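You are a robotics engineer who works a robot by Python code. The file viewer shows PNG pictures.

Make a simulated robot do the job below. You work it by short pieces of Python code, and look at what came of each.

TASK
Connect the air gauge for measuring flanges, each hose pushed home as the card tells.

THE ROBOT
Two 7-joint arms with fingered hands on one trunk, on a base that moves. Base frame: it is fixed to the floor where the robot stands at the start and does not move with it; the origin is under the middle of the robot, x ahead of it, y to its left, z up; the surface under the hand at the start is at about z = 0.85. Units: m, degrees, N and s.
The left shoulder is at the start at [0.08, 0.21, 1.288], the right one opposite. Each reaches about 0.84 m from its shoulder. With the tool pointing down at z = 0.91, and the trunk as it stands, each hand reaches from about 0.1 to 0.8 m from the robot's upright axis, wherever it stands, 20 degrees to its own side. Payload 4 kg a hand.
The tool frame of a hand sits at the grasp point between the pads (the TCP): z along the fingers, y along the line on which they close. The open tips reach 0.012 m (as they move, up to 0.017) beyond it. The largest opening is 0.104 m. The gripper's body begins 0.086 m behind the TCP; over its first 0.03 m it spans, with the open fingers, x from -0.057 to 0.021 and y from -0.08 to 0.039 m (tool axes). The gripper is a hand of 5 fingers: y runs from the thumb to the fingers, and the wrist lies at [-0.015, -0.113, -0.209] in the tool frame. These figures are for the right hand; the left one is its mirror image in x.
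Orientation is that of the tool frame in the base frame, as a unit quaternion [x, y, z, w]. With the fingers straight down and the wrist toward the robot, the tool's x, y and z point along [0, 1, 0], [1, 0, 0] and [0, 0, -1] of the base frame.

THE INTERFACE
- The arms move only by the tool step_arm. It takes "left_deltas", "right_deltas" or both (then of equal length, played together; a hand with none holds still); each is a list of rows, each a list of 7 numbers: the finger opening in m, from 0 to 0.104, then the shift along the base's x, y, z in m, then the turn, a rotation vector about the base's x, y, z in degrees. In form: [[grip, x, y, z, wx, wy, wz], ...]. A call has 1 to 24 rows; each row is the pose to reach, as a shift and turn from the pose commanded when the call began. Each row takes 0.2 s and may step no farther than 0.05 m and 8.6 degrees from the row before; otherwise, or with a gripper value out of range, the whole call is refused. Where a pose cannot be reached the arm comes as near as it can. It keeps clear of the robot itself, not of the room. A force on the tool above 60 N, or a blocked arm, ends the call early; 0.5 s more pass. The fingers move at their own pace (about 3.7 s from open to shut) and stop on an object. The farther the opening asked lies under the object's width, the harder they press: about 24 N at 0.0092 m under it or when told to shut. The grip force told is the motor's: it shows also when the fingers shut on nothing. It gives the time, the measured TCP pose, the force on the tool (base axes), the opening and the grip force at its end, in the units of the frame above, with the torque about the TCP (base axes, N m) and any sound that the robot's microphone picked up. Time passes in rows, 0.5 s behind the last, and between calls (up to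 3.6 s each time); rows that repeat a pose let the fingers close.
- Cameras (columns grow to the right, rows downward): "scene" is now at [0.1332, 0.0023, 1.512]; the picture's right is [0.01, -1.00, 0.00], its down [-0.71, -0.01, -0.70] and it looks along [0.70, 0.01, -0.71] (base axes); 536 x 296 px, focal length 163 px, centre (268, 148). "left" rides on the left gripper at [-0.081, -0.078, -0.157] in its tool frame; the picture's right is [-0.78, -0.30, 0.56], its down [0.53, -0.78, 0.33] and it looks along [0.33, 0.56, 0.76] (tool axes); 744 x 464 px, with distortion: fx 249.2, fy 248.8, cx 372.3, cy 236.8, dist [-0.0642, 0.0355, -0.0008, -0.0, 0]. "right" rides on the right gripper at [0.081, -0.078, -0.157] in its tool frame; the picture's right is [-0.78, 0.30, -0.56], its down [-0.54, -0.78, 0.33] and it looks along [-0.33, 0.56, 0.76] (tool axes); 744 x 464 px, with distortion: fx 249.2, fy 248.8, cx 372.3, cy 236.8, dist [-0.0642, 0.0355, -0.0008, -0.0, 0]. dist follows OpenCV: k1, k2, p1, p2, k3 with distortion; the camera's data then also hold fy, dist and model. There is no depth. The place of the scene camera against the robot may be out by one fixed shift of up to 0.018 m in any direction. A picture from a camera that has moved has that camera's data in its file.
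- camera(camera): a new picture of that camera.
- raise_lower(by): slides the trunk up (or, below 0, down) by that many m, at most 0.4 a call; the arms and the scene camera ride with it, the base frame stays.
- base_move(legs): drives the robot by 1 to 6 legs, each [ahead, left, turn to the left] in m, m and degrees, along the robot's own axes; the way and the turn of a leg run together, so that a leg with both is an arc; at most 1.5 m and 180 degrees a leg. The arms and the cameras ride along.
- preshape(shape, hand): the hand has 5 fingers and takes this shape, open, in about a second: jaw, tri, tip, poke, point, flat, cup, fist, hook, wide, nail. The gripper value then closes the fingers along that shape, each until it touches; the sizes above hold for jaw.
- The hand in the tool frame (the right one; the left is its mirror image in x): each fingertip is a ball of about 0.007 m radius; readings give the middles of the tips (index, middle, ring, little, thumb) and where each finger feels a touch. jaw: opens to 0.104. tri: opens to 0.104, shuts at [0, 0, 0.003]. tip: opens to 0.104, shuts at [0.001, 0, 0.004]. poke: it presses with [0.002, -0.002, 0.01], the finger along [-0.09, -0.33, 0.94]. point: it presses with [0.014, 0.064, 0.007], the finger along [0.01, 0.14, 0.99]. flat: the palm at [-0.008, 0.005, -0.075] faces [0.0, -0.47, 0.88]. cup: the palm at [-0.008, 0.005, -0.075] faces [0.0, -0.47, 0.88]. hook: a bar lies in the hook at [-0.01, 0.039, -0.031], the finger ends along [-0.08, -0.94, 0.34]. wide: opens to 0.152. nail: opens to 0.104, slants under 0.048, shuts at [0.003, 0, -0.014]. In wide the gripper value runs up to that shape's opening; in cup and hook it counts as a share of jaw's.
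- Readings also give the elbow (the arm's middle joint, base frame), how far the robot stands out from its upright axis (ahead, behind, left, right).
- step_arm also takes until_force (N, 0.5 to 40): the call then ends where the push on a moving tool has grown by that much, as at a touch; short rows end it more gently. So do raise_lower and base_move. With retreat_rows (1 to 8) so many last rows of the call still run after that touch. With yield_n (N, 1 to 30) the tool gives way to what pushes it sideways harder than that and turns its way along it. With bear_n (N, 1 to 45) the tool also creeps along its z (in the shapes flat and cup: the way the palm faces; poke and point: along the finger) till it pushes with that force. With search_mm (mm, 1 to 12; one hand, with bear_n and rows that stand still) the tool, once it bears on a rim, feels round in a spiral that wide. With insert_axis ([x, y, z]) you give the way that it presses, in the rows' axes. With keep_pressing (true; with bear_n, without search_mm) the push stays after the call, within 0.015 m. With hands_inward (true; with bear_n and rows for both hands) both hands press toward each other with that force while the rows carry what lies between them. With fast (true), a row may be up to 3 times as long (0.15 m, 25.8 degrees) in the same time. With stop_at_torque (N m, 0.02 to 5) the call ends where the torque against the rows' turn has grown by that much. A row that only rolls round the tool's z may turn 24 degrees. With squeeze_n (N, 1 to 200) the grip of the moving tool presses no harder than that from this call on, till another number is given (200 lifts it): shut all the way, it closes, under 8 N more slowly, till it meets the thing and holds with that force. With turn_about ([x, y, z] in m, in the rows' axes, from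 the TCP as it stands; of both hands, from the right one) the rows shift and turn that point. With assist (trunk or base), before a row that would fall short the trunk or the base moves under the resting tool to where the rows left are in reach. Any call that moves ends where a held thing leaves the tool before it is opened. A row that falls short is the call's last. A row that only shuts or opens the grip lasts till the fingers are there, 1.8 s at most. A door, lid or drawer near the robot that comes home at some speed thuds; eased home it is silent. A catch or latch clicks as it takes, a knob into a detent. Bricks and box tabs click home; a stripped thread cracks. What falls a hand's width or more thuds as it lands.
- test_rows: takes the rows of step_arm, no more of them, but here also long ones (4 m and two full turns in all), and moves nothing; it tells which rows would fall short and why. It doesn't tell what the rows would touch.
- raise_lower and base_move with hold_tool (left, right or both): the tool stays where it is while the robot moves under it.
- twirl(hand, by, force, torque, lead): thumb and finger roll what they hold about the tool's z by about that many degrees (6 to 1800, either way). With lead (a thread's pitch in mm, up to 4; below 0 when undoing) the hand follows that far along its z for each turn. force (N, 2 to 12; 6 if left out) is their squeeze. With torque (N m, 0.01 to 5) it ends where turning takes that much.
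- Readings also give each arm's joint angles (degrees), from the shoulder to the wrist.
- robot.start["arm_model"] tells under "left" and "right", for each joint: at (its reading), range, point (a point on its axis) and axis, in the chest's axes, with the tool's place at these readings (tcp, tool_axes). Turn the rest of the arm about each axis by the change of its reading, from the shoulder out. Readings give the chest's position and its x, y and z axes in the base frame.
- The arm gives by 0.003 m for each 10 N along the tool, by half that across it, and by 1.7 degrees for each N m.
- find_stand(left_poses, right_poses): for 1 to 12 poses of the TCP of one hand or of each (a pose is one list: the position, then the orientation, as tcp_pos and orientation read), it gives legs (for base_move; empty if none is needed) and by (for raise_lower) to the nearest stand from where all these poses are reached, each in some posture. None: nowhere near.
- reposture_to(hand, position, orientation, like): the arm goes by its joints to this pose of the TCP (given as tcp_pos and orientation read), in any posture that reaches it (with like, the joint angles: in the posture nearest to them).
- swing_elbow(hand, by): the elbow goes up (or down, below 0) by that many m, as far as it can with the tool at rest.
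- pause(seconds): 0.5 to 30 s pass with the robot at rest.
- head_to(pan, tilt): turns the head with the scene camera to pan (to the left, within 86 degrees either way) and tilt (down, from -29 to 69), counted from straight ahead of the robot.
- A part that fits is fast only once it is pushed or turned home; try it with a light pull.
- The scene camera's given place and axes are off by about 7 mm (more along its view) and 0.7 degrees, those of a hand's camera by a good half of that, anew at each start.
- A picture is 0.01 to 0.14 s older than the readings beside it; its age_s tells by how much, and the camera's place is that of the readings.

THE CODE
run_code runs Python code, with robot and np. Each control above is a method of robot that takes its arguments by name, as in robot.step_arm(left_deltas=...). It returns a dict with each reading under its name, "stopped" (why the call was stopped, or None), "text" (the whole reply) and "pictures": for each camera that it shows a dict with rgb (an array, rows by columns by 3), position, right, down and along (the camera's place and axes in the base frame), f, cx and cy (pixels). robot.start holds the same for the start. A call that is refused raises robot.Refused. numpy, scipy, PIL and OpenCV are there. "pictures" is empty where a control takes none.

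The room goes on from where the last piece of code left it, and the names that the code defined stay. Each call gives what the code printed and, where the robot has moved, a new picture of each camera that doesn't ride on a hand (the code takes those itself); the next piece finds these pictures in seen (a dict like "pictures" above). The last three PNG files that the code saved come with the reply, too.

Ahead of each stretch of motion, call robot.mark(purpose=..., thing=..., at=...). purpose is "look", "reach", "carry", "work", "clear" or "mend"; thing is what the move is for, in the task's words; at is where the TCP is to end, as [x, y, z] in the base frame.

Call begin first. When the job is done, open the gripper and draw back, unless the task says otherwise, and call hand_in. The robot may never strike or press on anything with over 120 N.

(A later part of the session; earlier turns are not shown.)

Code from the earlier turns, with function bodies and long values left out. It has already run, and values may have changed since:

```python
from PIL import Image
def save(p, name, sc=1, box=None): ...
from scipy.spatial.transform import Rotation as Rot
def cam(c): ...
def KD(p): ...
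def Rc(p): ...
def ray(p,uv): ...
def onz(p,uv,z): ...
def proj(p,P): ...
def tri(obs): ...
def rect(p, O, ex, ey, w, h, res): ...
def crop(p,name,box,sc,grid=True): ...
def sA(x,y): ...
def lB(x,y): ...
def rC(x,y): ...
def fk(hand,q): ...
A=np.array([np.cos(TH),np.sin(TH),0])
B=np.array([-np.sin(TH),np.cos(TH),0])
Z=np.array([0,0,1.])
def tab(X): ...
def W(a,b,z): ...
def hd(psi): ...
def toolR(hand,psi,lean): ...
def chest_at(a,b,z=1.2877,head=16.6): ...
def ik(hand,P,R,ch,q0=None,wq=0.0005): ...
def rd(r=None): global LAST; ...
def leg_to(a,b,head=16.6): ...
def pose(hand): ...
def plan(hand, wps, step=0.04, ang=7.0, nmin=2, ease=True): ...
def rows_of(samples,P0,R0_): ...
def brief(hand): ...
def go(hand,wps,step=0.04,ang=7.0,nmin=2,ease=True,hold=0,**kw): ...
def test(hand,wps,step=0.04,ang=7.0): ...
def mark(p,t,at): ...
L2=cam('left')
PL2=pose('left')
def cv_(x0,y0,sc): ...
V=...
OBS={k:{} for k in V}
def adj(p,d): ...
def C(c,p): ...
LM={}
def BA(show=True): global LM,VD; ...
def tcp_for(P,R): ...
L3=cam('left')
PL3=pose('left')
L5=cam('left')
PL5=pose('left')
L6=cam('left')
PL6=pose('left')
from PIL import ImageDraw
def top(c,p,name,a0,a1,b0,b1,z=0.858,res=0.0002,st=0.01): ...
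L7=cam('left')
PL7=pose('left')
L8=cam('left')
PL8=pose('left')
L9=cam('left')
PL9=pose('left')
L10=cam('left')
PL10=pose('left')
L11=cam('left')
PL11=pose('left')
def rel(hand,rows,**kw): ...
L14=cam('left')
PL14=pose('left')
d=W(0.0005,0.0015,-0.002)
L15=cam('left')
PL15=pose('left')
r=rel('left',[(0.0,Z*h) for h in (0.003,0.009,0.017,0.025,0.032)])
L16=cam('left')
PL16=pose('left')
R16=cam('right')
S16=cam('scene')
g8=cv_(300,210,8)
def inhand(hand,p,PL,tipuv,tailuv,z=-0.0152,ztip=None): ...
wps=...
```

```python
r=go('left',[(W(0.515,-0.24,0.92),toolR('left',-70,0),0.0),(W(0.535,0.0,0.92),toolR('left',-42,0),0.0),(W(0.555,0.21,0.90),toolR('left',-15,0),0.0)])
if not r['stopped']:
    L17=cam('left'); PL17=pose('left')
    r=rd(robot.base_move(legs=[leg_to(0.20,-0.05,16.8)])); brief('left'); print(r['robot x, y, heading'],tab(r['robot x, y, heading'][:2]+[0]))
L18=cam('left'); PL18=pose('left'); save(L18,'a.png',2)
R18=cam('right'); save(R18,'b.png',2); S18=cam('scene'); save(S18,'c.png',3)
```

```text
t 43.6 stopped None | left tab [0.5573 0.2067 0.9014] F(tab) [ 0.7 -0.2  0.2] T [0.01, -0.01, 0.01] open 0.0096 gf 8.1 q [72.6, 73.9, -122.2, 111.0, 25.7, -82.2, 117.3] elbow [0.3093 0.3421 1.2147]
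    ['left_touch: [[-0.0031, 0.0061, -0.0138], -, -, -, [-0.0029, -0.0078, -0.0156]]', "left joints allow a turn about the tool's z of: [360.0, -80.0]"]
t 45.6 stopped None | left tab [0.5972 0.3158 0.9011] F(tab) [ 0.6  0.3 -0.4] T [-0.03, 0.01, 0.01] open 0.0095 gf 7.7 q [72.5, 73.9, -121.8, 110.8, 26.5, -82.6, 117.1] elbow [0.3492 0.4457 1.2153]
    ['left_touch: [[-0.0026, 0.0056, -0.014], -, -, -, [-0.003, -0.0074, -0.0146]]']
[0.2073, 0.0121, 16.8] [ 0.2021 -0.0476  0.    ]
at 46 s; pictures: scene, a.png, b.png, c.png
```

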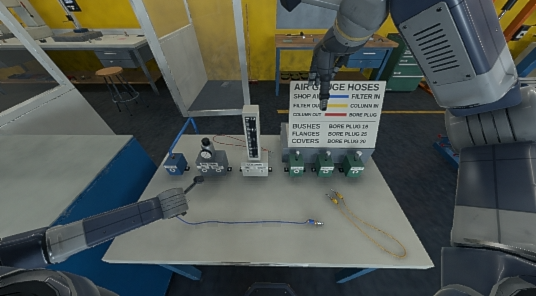

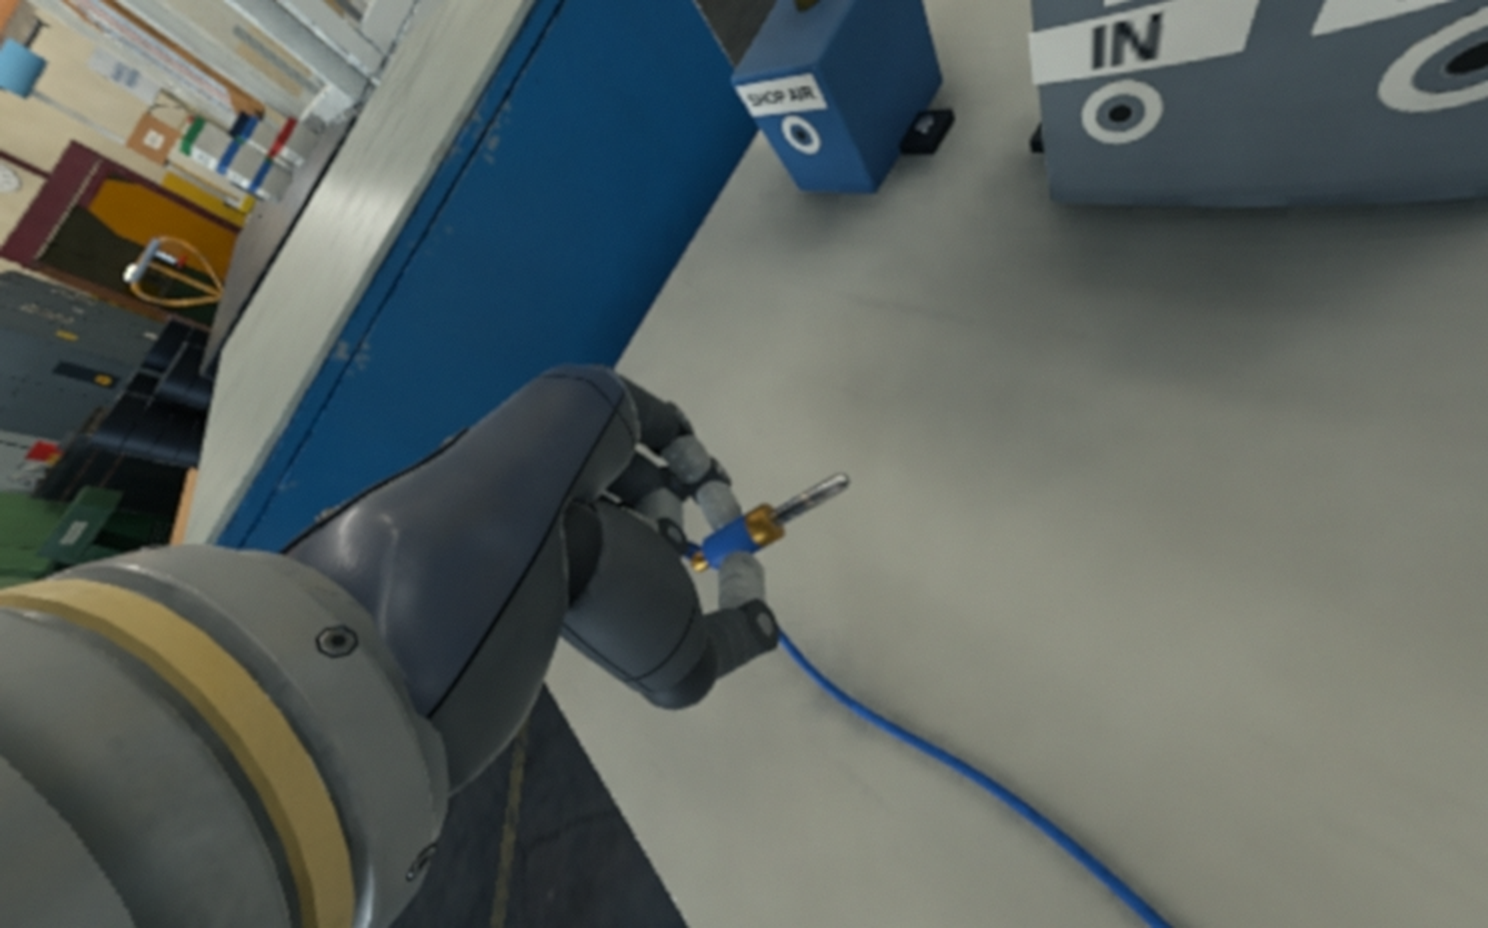

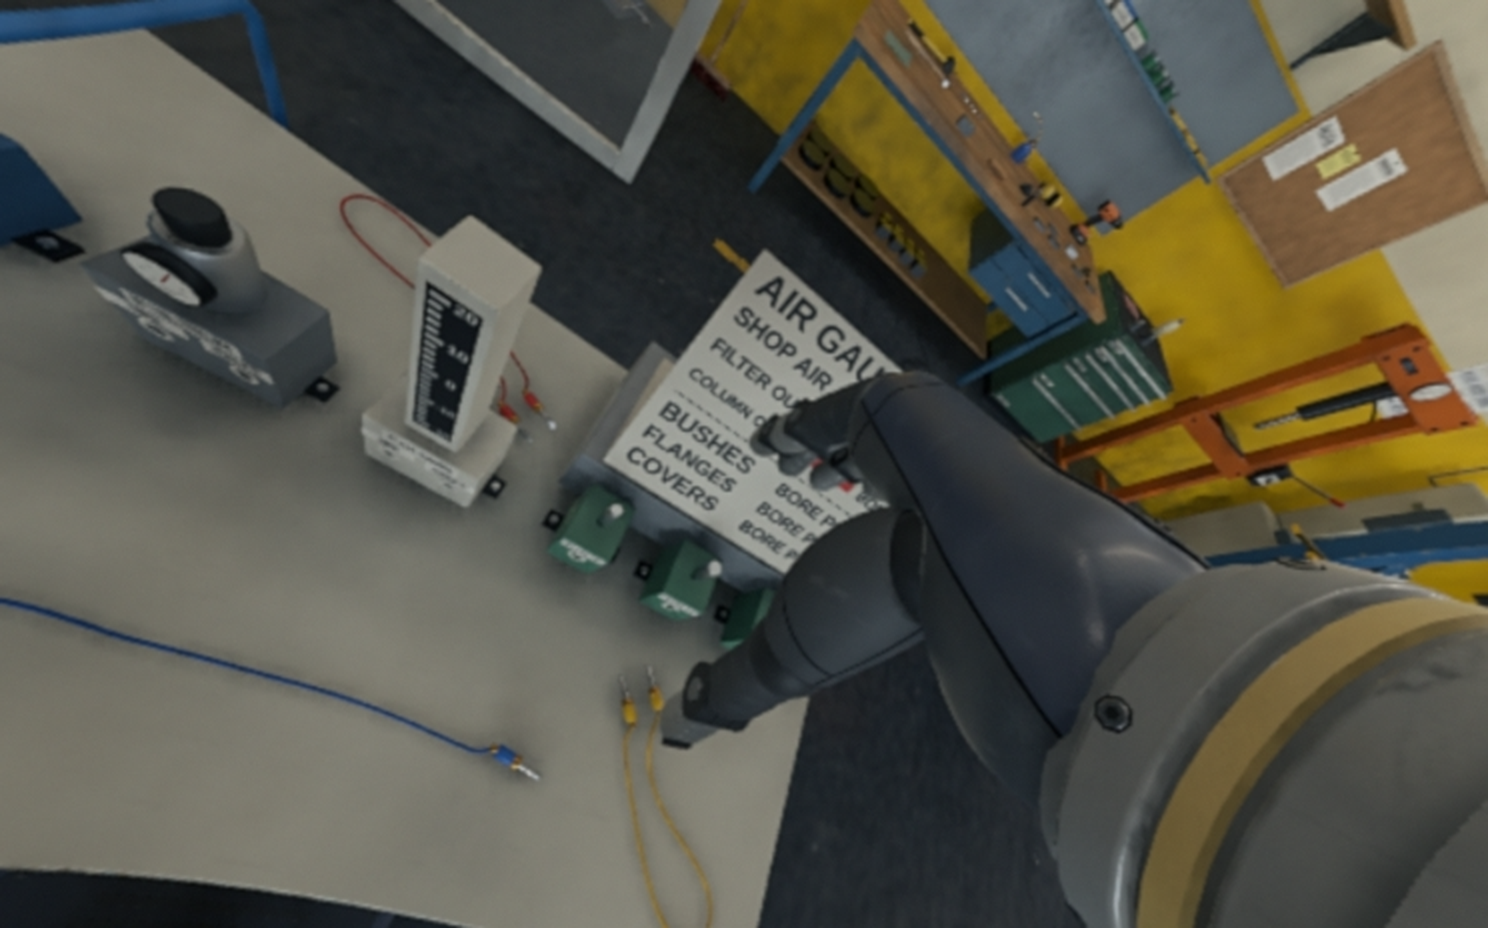

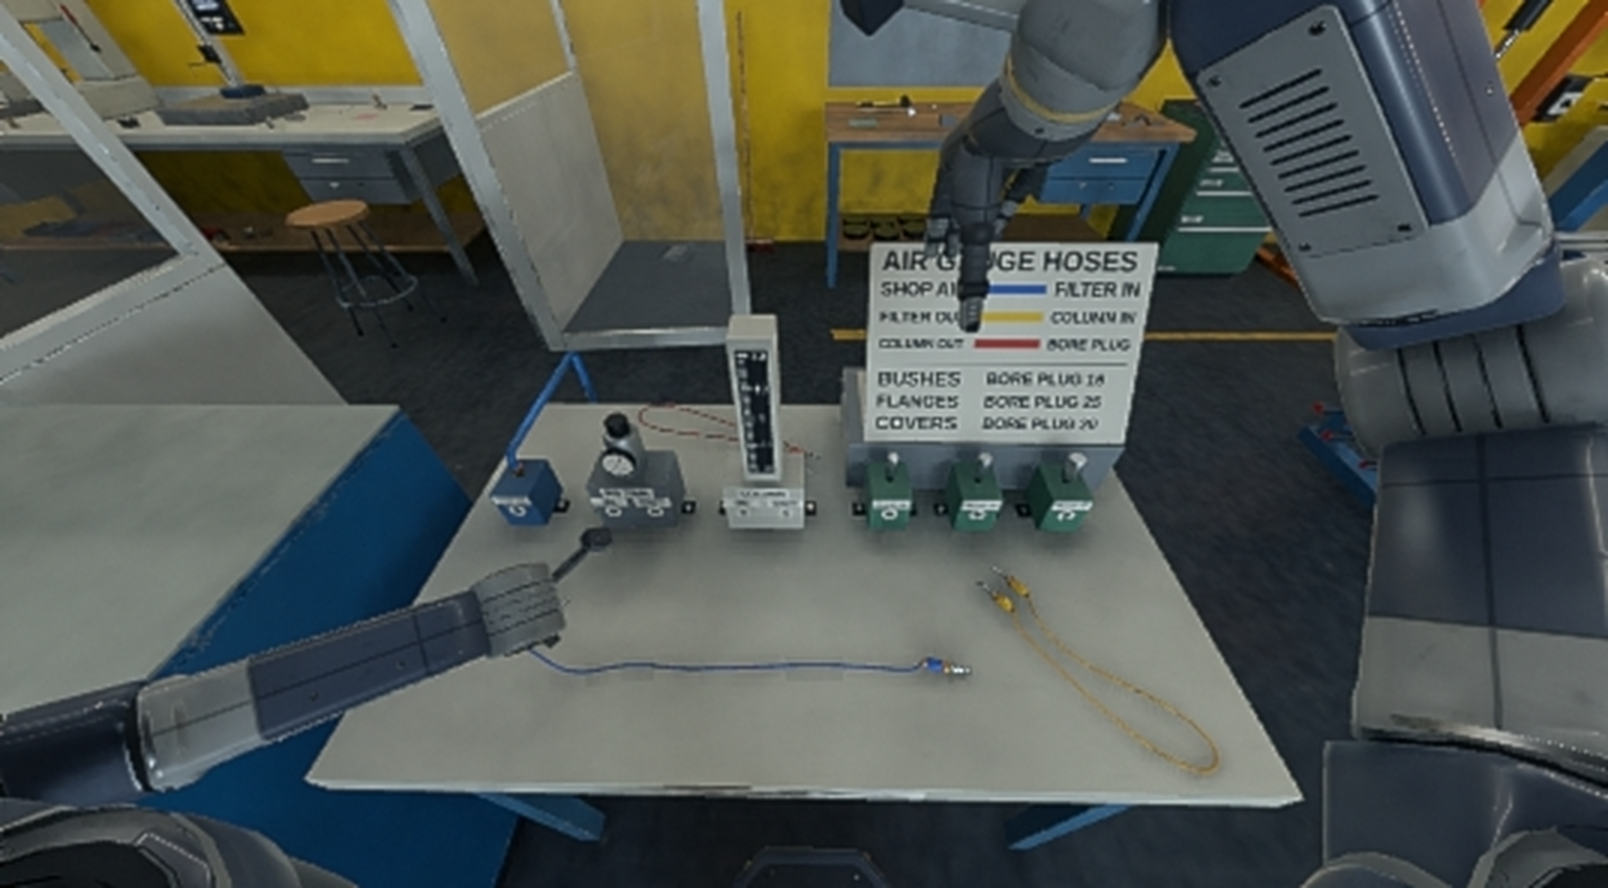

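```python
from scipy.ndimage import map_coordinates
from scipy.optimize import minimize
def ringfit(c,p,X,rng=0.008,show=None):
    q=C(c,p); G=p['rgb'].astype(float).min(2); th=np.linspace(0,2*np.pi,48,endpoint=False)
    cir=np.outer(np.cos(th),B)+np.outer(np.sin(th),Z)
    def samp(X,r):
        uv=proj(q,X+r*cir); return map_coordinates(G,[uv[:,1],uv[:,0]],order=1,mode='nearest').mean()
    def sc(v):
        Y=X+v[0]*B+v[1]*Z
        return -(samp(Y,.0092)+samp(Y,.0112)-samp(Y,.0068)-samp(Y,.0136)+samp(Y,.0048)-samp(Y,.0022))
    gr=[(u,v) for u in np.arange(-rng,rng+1e-6,.001) for v in np.arange(-rng,rng+1e-6,.001)]
    v0=min(gr,key=sc); s=minimize(lambda v:sc(v/1000),np.array(v0)*1000+.01,method='Nelder-Mead',options=dict(initial_simplex=np.array(v0)*1000+np.array([[0,0],[.5,0],[0,.5]])))
    Y=X+s.x[0]/1000*B+s.x[1]/1000*Z
    im=Image.fromarray(rect(q,Y+0.025*B+0.025*Z,-B,-Z,0.05,0.05,0.000125)); d=ImageDraw.Draw(im)
    for rr in (.0035,.008,.0124): k=rr/.000125; d.ellipse([200-k,200-k,200+k,200+k],outline=(255,0,255))
    if show is not None: show.append(np.array(im))
    return Y,tuple(proj(q,Y)[0]),-s.fun
def addview(name,c,p,ports,show):
    V[name]=(c,p); OBS[name]={}
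    for n in ports:
        uv=proj(C(c,p),LM[n])[0]
        if not(8<uv[0]<p['rgb'].shape[1]-8 and 8<uv[1]<p['rgb'].shape[0]-8): print(name,n,'out',uv); continue
        Y,uv,s=ringfit(c,p,LM[n],show=show); OBS[name][n]=uv; print(name,n,tab(Y),tab(Y-LM[n]),round(s))
sh=[]
addview('L17','left',L17,['shop','fin','fout'],sh); addview('L18','left',L18,['shop','fin'],sh)
Image.fromarray(np.hstack(sh)).save('b.png'); save(L17,'c.png',2)
crop(L18,'a.png',(300,210,460,340),8)
```

```text
L17 shop [0.7986 0.4348 0.8939] [0.     0.0004 0.0001] 140
L17 fin [0.7999 0.2797 0.8943] [-0.     -0.      0.0004] 139
L17 fout [0.7997 0.2114 0.8953] [0.     0.0011 0.0015] 186
L18 shop [0.7986 0.434  0.8949] [-0.     -0.0004  0.0011] 155
L18 fin [0.7999 0.2792 0.8952] [ 0.     -0.0005  0.0013] 194
at 46 s; pictures: b.png, c.png, a.png
```

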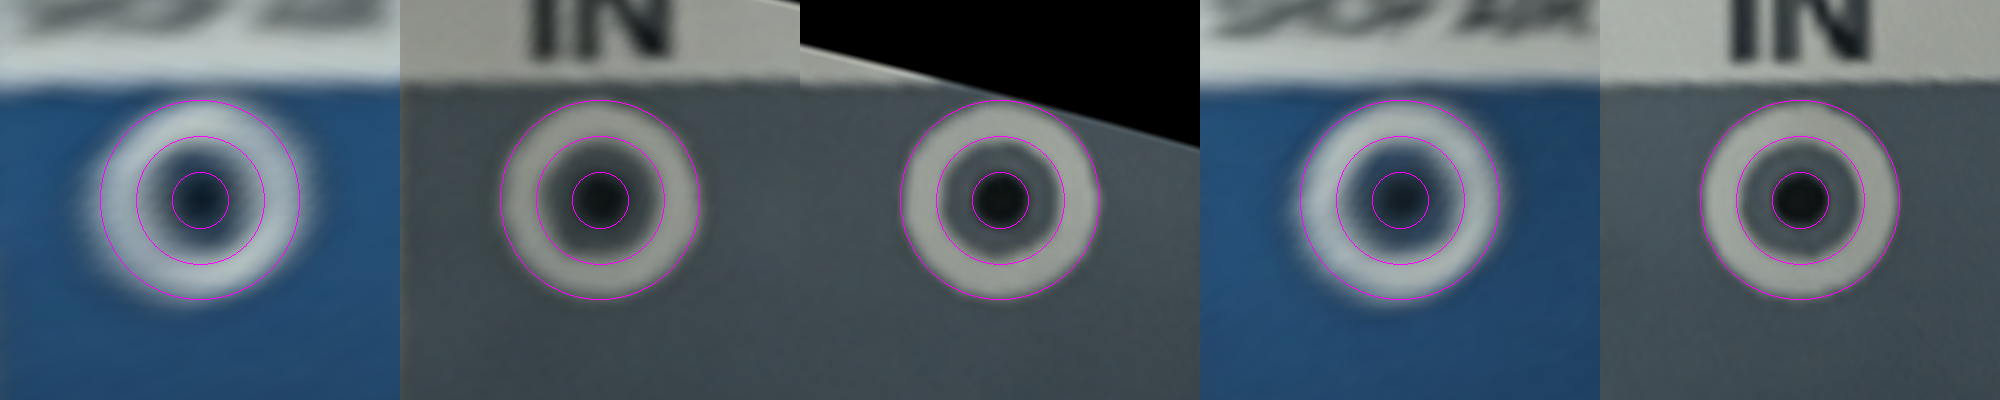

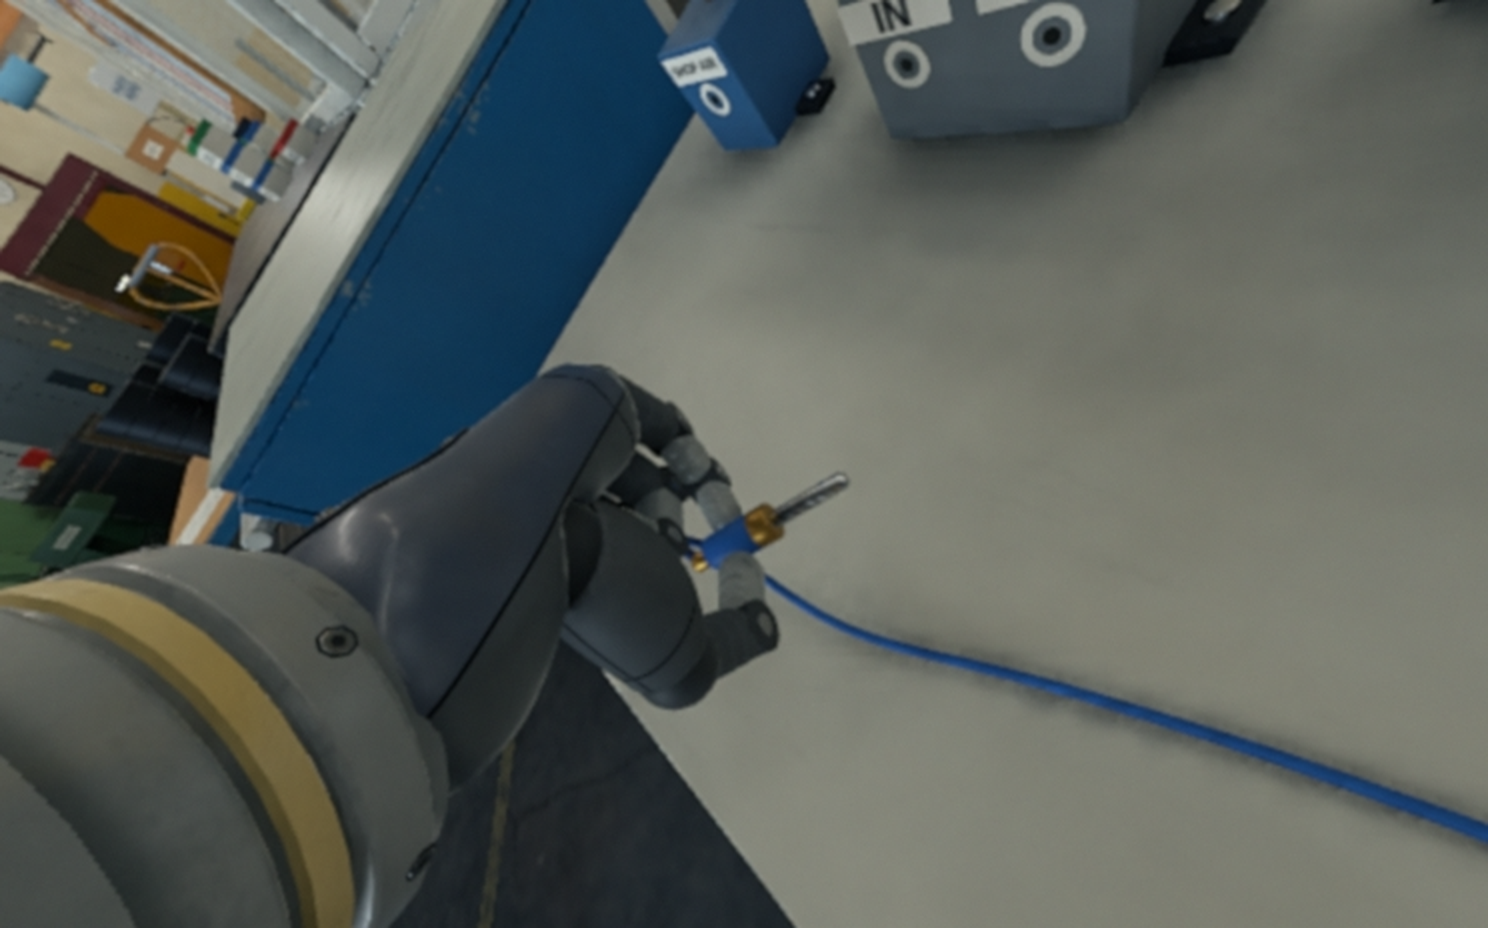

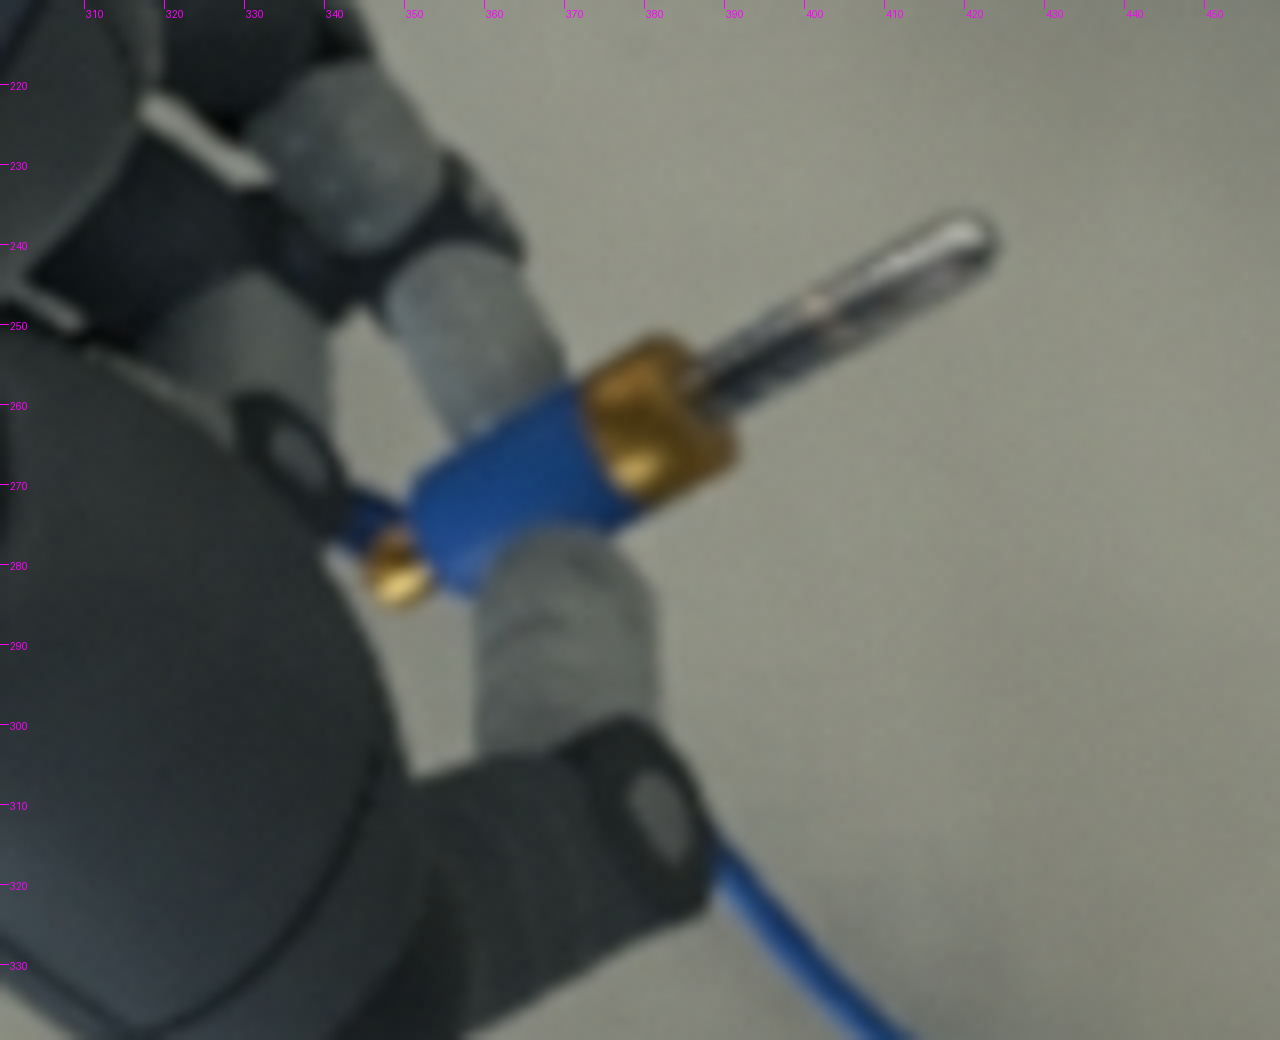

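```python
BA(2)
prs=[(L2,PL2),(L3,PL3),(L5,PL5),(L6,PL6),(L7,PL7),(L8,PL8),(L9,PL9),(L10,PL10),(L11,PL11),(L14,PL14),(L15,PL15),(L16,PL16),(L17,PL17),(L18,PL18)]
def mount(prs):
    ts=np.array([PL[1].T@(p['position']-PL[0]) for p,PL in prs]); rs=Rot.from_matrix([PL[1].T@Rc(adj(p,np.zeros(6))) for p,PL in prs])
    print('mount',ts.mean(0).round(4),ts.std(0).round(4),np.degrees((rs*rs.mean().inv()).as_rotvec().std(0)).round(2))
    return ts.mean(0),rs.mean().as_matrix()
MT={'left':mount(prs)}
def toolcam(hand,p):
    q=dict(p); t,R=MT[hand]; q['position']=t; q['right'],q['down'],q['along']=R.T; return C(hand,q)
def campose(hand,p):
    t,Rm=MT[hand]; R=Rc(adj(p,np.zeros(6)))@Rm.T; return np.array(p['position'])-R@t,R
def handview(hand,ps,name,z=-0.0152):
    s=-1 if hand=='left' else 1; res=0.00006; ims=[]
    for p in ps:
        # picture right = toward the tip, picture down = toward the thumb
        im=Image.fromarray(rect(toolcam(hand,p),[-0.025*s,0.014,z],[s,0,0],[0,-1,0],0.087,0.03,res)); d=ImageDraw.Draw(im)
        for k in range(-25,62,1):
            x=(k/1000+0.025)/res; d.line([x,0,x,14 if k%5==0 else 6],fill=(255,0,255))
            if k%5==0:
                d.text((x-5,15),str(k),fill=(255,0,255))
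                for j in range(-15,14,5): y=(0.014-j/1000)/res; d.ellipse([x-1,y-1,x+1,y+1],fill=(255,0,255))
        for j in range(-15,14,5): d.text((2,(0.014-j/1000)/res-5),str(j),fill=(255,0,255))
        ims.append(np.array(im))
    Image.fromarray(np.vstack(ims)).save(name)
handview('left',[L15,L16,L18],'a.png')
for p,PL in prs[-7:]: print(tab(campose('left',p)[0]),tab(PL[0]))
```

```text
scene [ -4.2  -1.5 -18.3] [ 0.54 -0.09  0.08] sd [2.2 2.9 1.3]
left [ 0.6  2.4 -2.8] [-0.44  0.02  0.01] sd [0.7 0.8 1.2]
right [ 5.2  4.2 -1.7] [ 0.08 -0.1   0.19] sd [1.7 1.6 1.4]
colin [0.8005 0.0687 0.8951] [0.9 1.1 1.7]
colout [0.8006 0.001  0.8952] [0.9 1.1 1.7]
fin [0.8001 0.2788 0.8952] [0.9 1.4 1.7]
fout [0.8001 0.2105 0.8953] [0.9 1.2 1.7]
g1 [ 0.8016 -0.1645  0.8951] [1.  0.9 1.7]
g2 [ 0.8022 -0.3048  0.8951] [1.2 0.8 1.7]
g3 [ 0.8024 -0.4446  0.8953] [1.4 0.9 1.7]
shop [0.7991 0.434  0.8951] [1.  2.1 1.8]
S0 [ 0.1  0.1 -0.2] [-0.03  0.08 -0.05] {'colFL': [-0.4, 0.8], 'colFR': [-0.7, 0.4]}
S1 [-0.1 -0.1  0.2] [ 0.04 -0.08  0.05] {}
L0 [-0.2 -0.   0. ] [-0.01 -0.06 -0.02] {'colFL': [-0.2, -0.9]}
L1 [ 0.3 -0.   0. ] [-0.02  0.06 -0.09] {'cardBL': [0.6, -0.7], 'colFL': [-2.2, -0.1]}
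L2 [-0.3  0.1 -0.2] [-0.05 -0.    0.01] {'screwcol': [-1.0, 0.5], 'known': [-0.9, -0.8]}
R0 [ 0.1  0.  -0.3] [-0.01 -0.05  0.  ] {'fout': [0.1, -1.9]}
R1 [-0.   0.   0.2] [0.02 0.04 0.01] {'colin': [-0.1, -0.8]}
L3 [ 0.1 -0.1  0.2] [0.04 0.01 0.07] {'known': [0.9, 0.8]}
L17 [ 0.1  0.1 -0.1] [ 0.02 -0.    0.02] {}
L18 [-0.   0.   0.1] [-0.01 -0.   -0.  ] {}
mount [-0.0809 -0.0789 -0.1565] [0.0009 0.0008 0.0009] [0.11 0.09 0.06]
[ 0.5175 -0.3281  0.8442] [ 0.5166 -0.3286  0.8441]
[ 0.5079 -0.3556  0.8446] [ 0.5079 -0.3559  0.8461]
[ 0.4968 -0.3649  0.8445] [ 0.4973 -0.3639  0.8444]
[ 0.499  -0.3628  0.8423] [ 0.4991 -0.362   0.8427]
[ 0.4984 -0.3611  0.8727] [ 0.4978 -0.3625  0.8738]
[0.5558 0.2074 0.9006] [0.5573 0.2067 0.9014]
[0.597  0.3144 0.9008] [0.5972 0.3158 0.9011]
at 46 s; pictures: a.png
```

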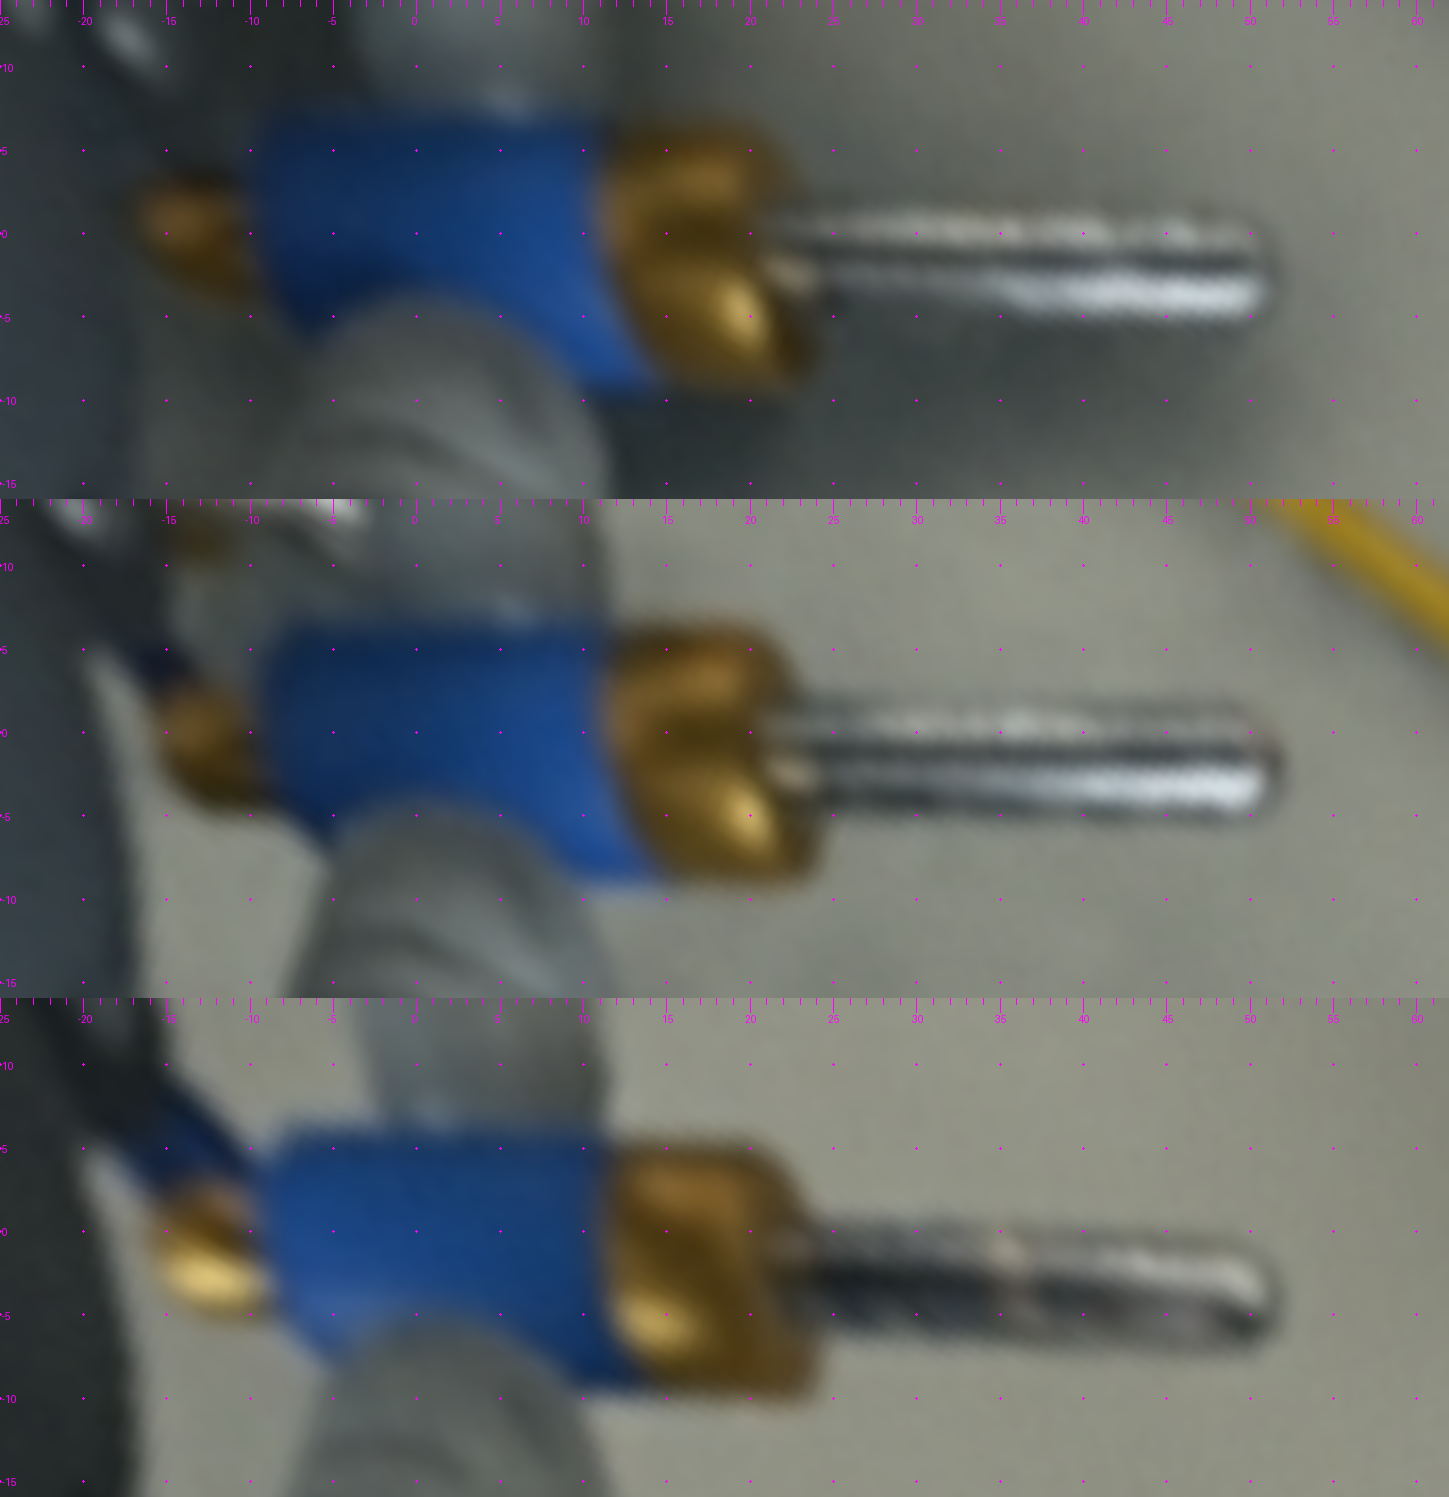

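```python
N=hd(16.8)
def alignR(hand,u,roll=0):
    R=toolR(hand,16.8,0); R=Rot.from_rotvec(N*np.radians(roll)*(1 if hand=='left' else -1)).as_matrix()@R
    v=R@(u/np.linalg.norm(u)); ax=np.cross(v,N)
    return Rot.from_rotvec(ax/ (np.linalg.norm(ax)+1e-12)*np.arcsin(np.linalg.norm(ax))).as_matrix()@R
def tipat(hand,port,gap,T,u,roll=0):
    R=alignR(hand,u,roll); return LM[port]-gap*N-R@T,R
def best(hand):
    p=cam(hand); P1,R1_=campose(hand,p); P2,R2_=pose(hand)
    return (P1+P2)/2,Rot.from_matrix([R1_,R2_]).mean().as_matrix(),p
T=np.array([-0.052,-0.0042,-0.0157]); U=T-np.array([0.015,-0.0012,-0.0148])
P,R=tipat('left','shop',0.08,T,U)
r=go('left',[(P,R,0.0)],step=0.025,ang=6)
L19=cam('left'); PL19=pose('left'); sh=[]; addview('L19','left',L19,['shop'],sh); Image.fromarray(np.hstack(sh)).save('b.png')
handview('left',[L15,L19],'a.png'); save(L19,'c.png',2)
```

```text
t 48.6 stopped None | left tab [0.6679 0.4351 0.8784] F(tab) [ 0.1 -0.   0. ] T [-0.01, -0.02, -0.02] open 0.0082 gf 8.0 q [62.5, 69.5, -106.3, 74.1, 39.2, -85.4, 117.6] elbow [0.3954 0.4225 1.189 ]
    ['left_touch: [[-0.0041, 0.0065, -0.014], -, -, -, [-0.0034, -0.0076, -0.0153]]', "left joints allow a turn about the tool's z of: [80.0, -80.0]"]
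L19 shop [0.7991 0.4346 0.8979] [-0.      0.0006  0.0028] 143
at 49 s; pictures: scene, b.png, a.png, c.png
```

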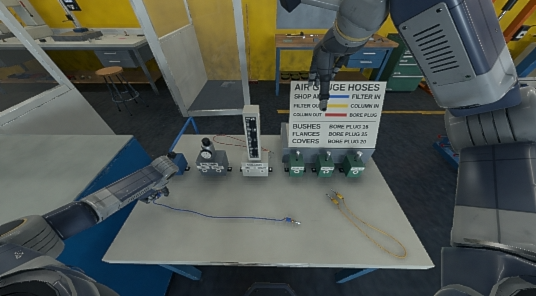

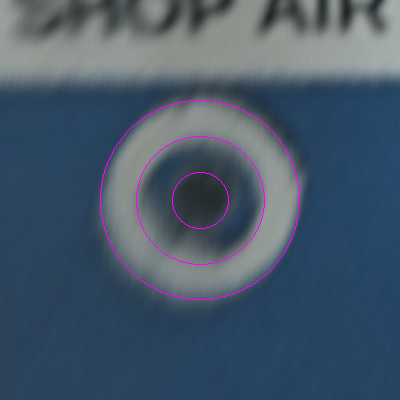

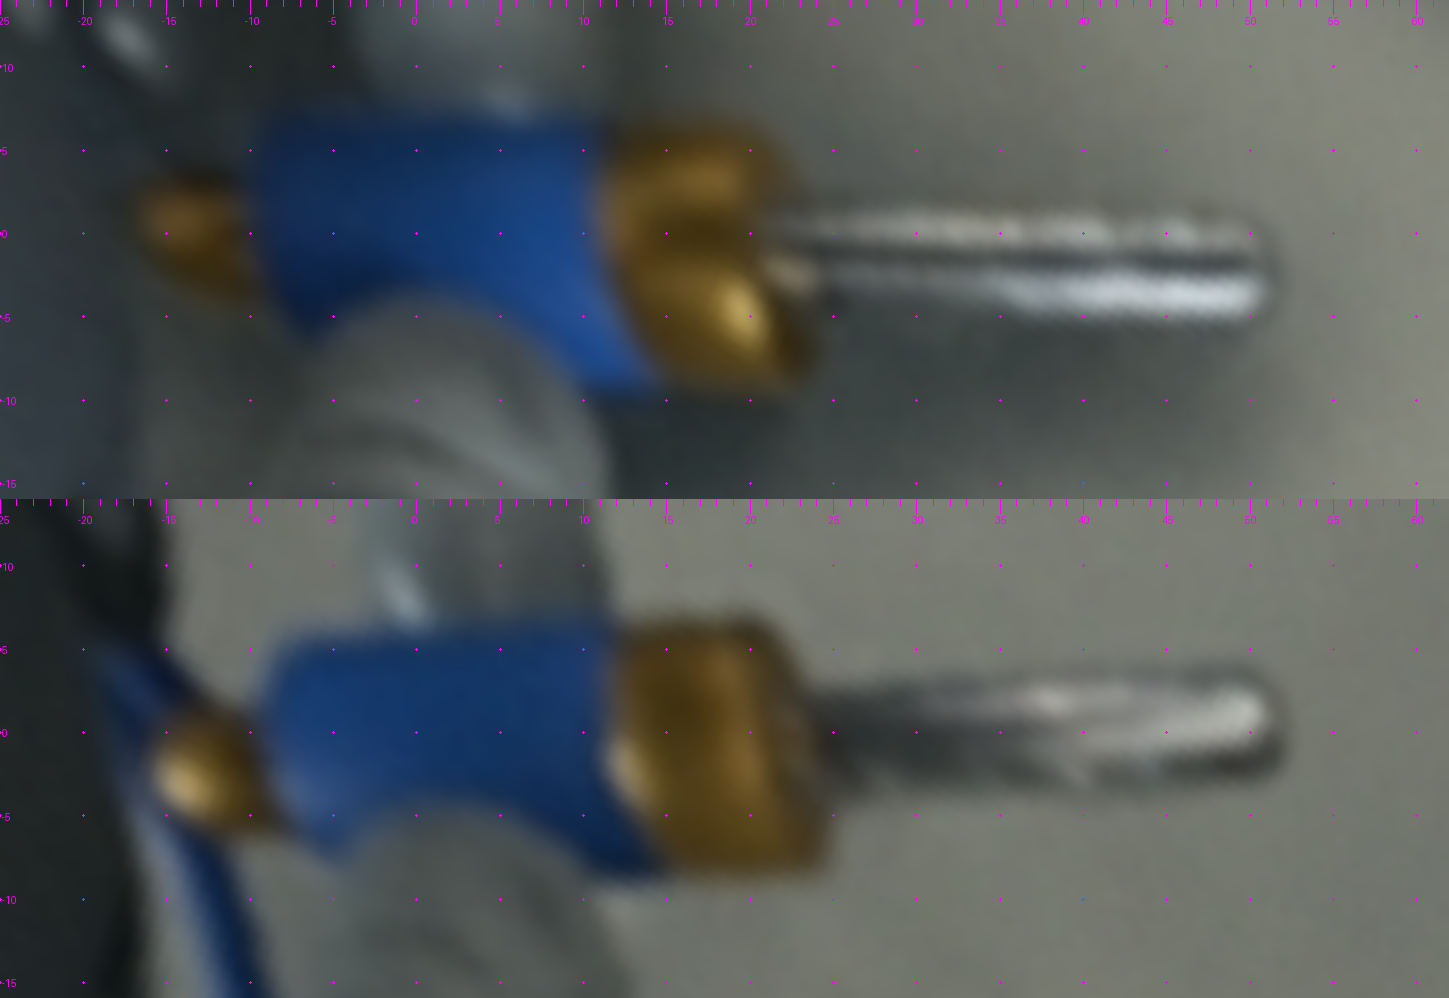

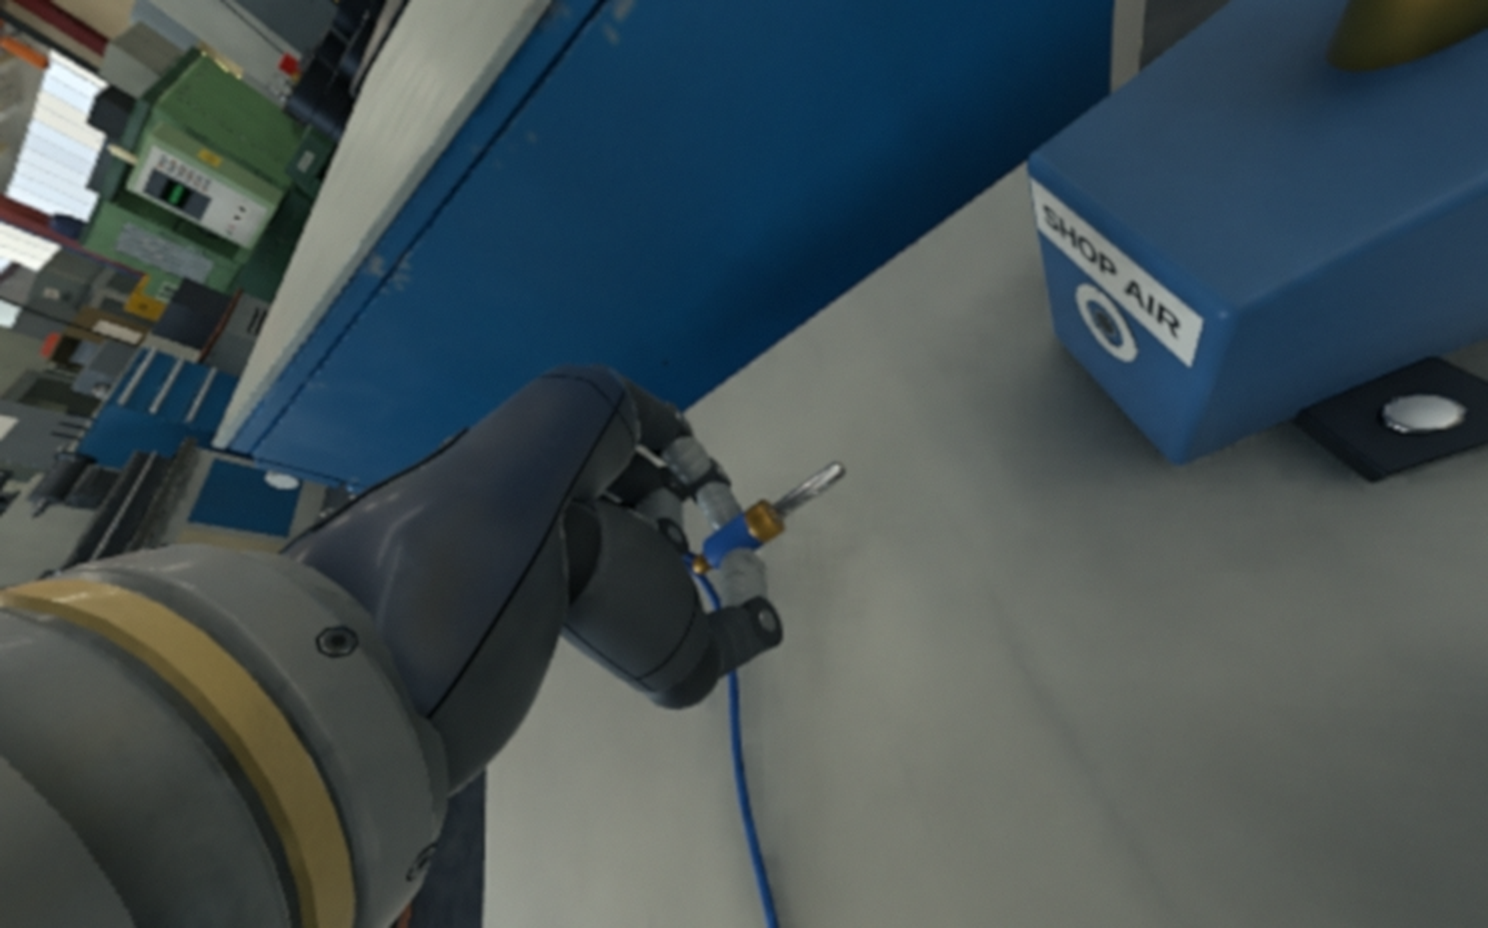

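```python
BA(False); print(tab(LM['shop']))
T=np.array([-0.052,0.0002,-0.0157]); U=T-np.array([0.015,-0.0024,-0.0148])
P,R=tipat('left','shop',0.006,T,U)
r=go('left',[(P,R,0.0)],step=0.018,ang=3)
Pb,Rb,L20=best('left'); print('tip-port',tab(Pb+Rb@T-LM['shop']))
handview('left',[L19,L20],'a.png'); save(L20,'c.png',2); S20=cam('scene'); crop(S20,'b.png',(130,130,230,210),12)
```

```text
[0.7997 0.4361 0.8943]
t 50.3 stopped None | left tab [0.7421 0.4382 0.8793] F(tab) [ 0.2  0.7 -0.7] T [0.02, -0.03, -0.01] open 0.0086 gf 7.3 q [49.8, 70.4, -101.6, 56.0, 42.2, -79.2, 108.0] elbow [0.4452 0.3906 1.191 ]
    ['left_touch: [[-0.003, 0.0058, -0.0144], -, -, -, [-0.0033, -0.0083, -0.0156]]', "left joints allow a turn about the tool's z of: [70.0, -40.0]"]
tip-port [-0.0059  0.0014 -0.0003]
at 50 s; pictures: scene, a.png, c.png, b.png
```

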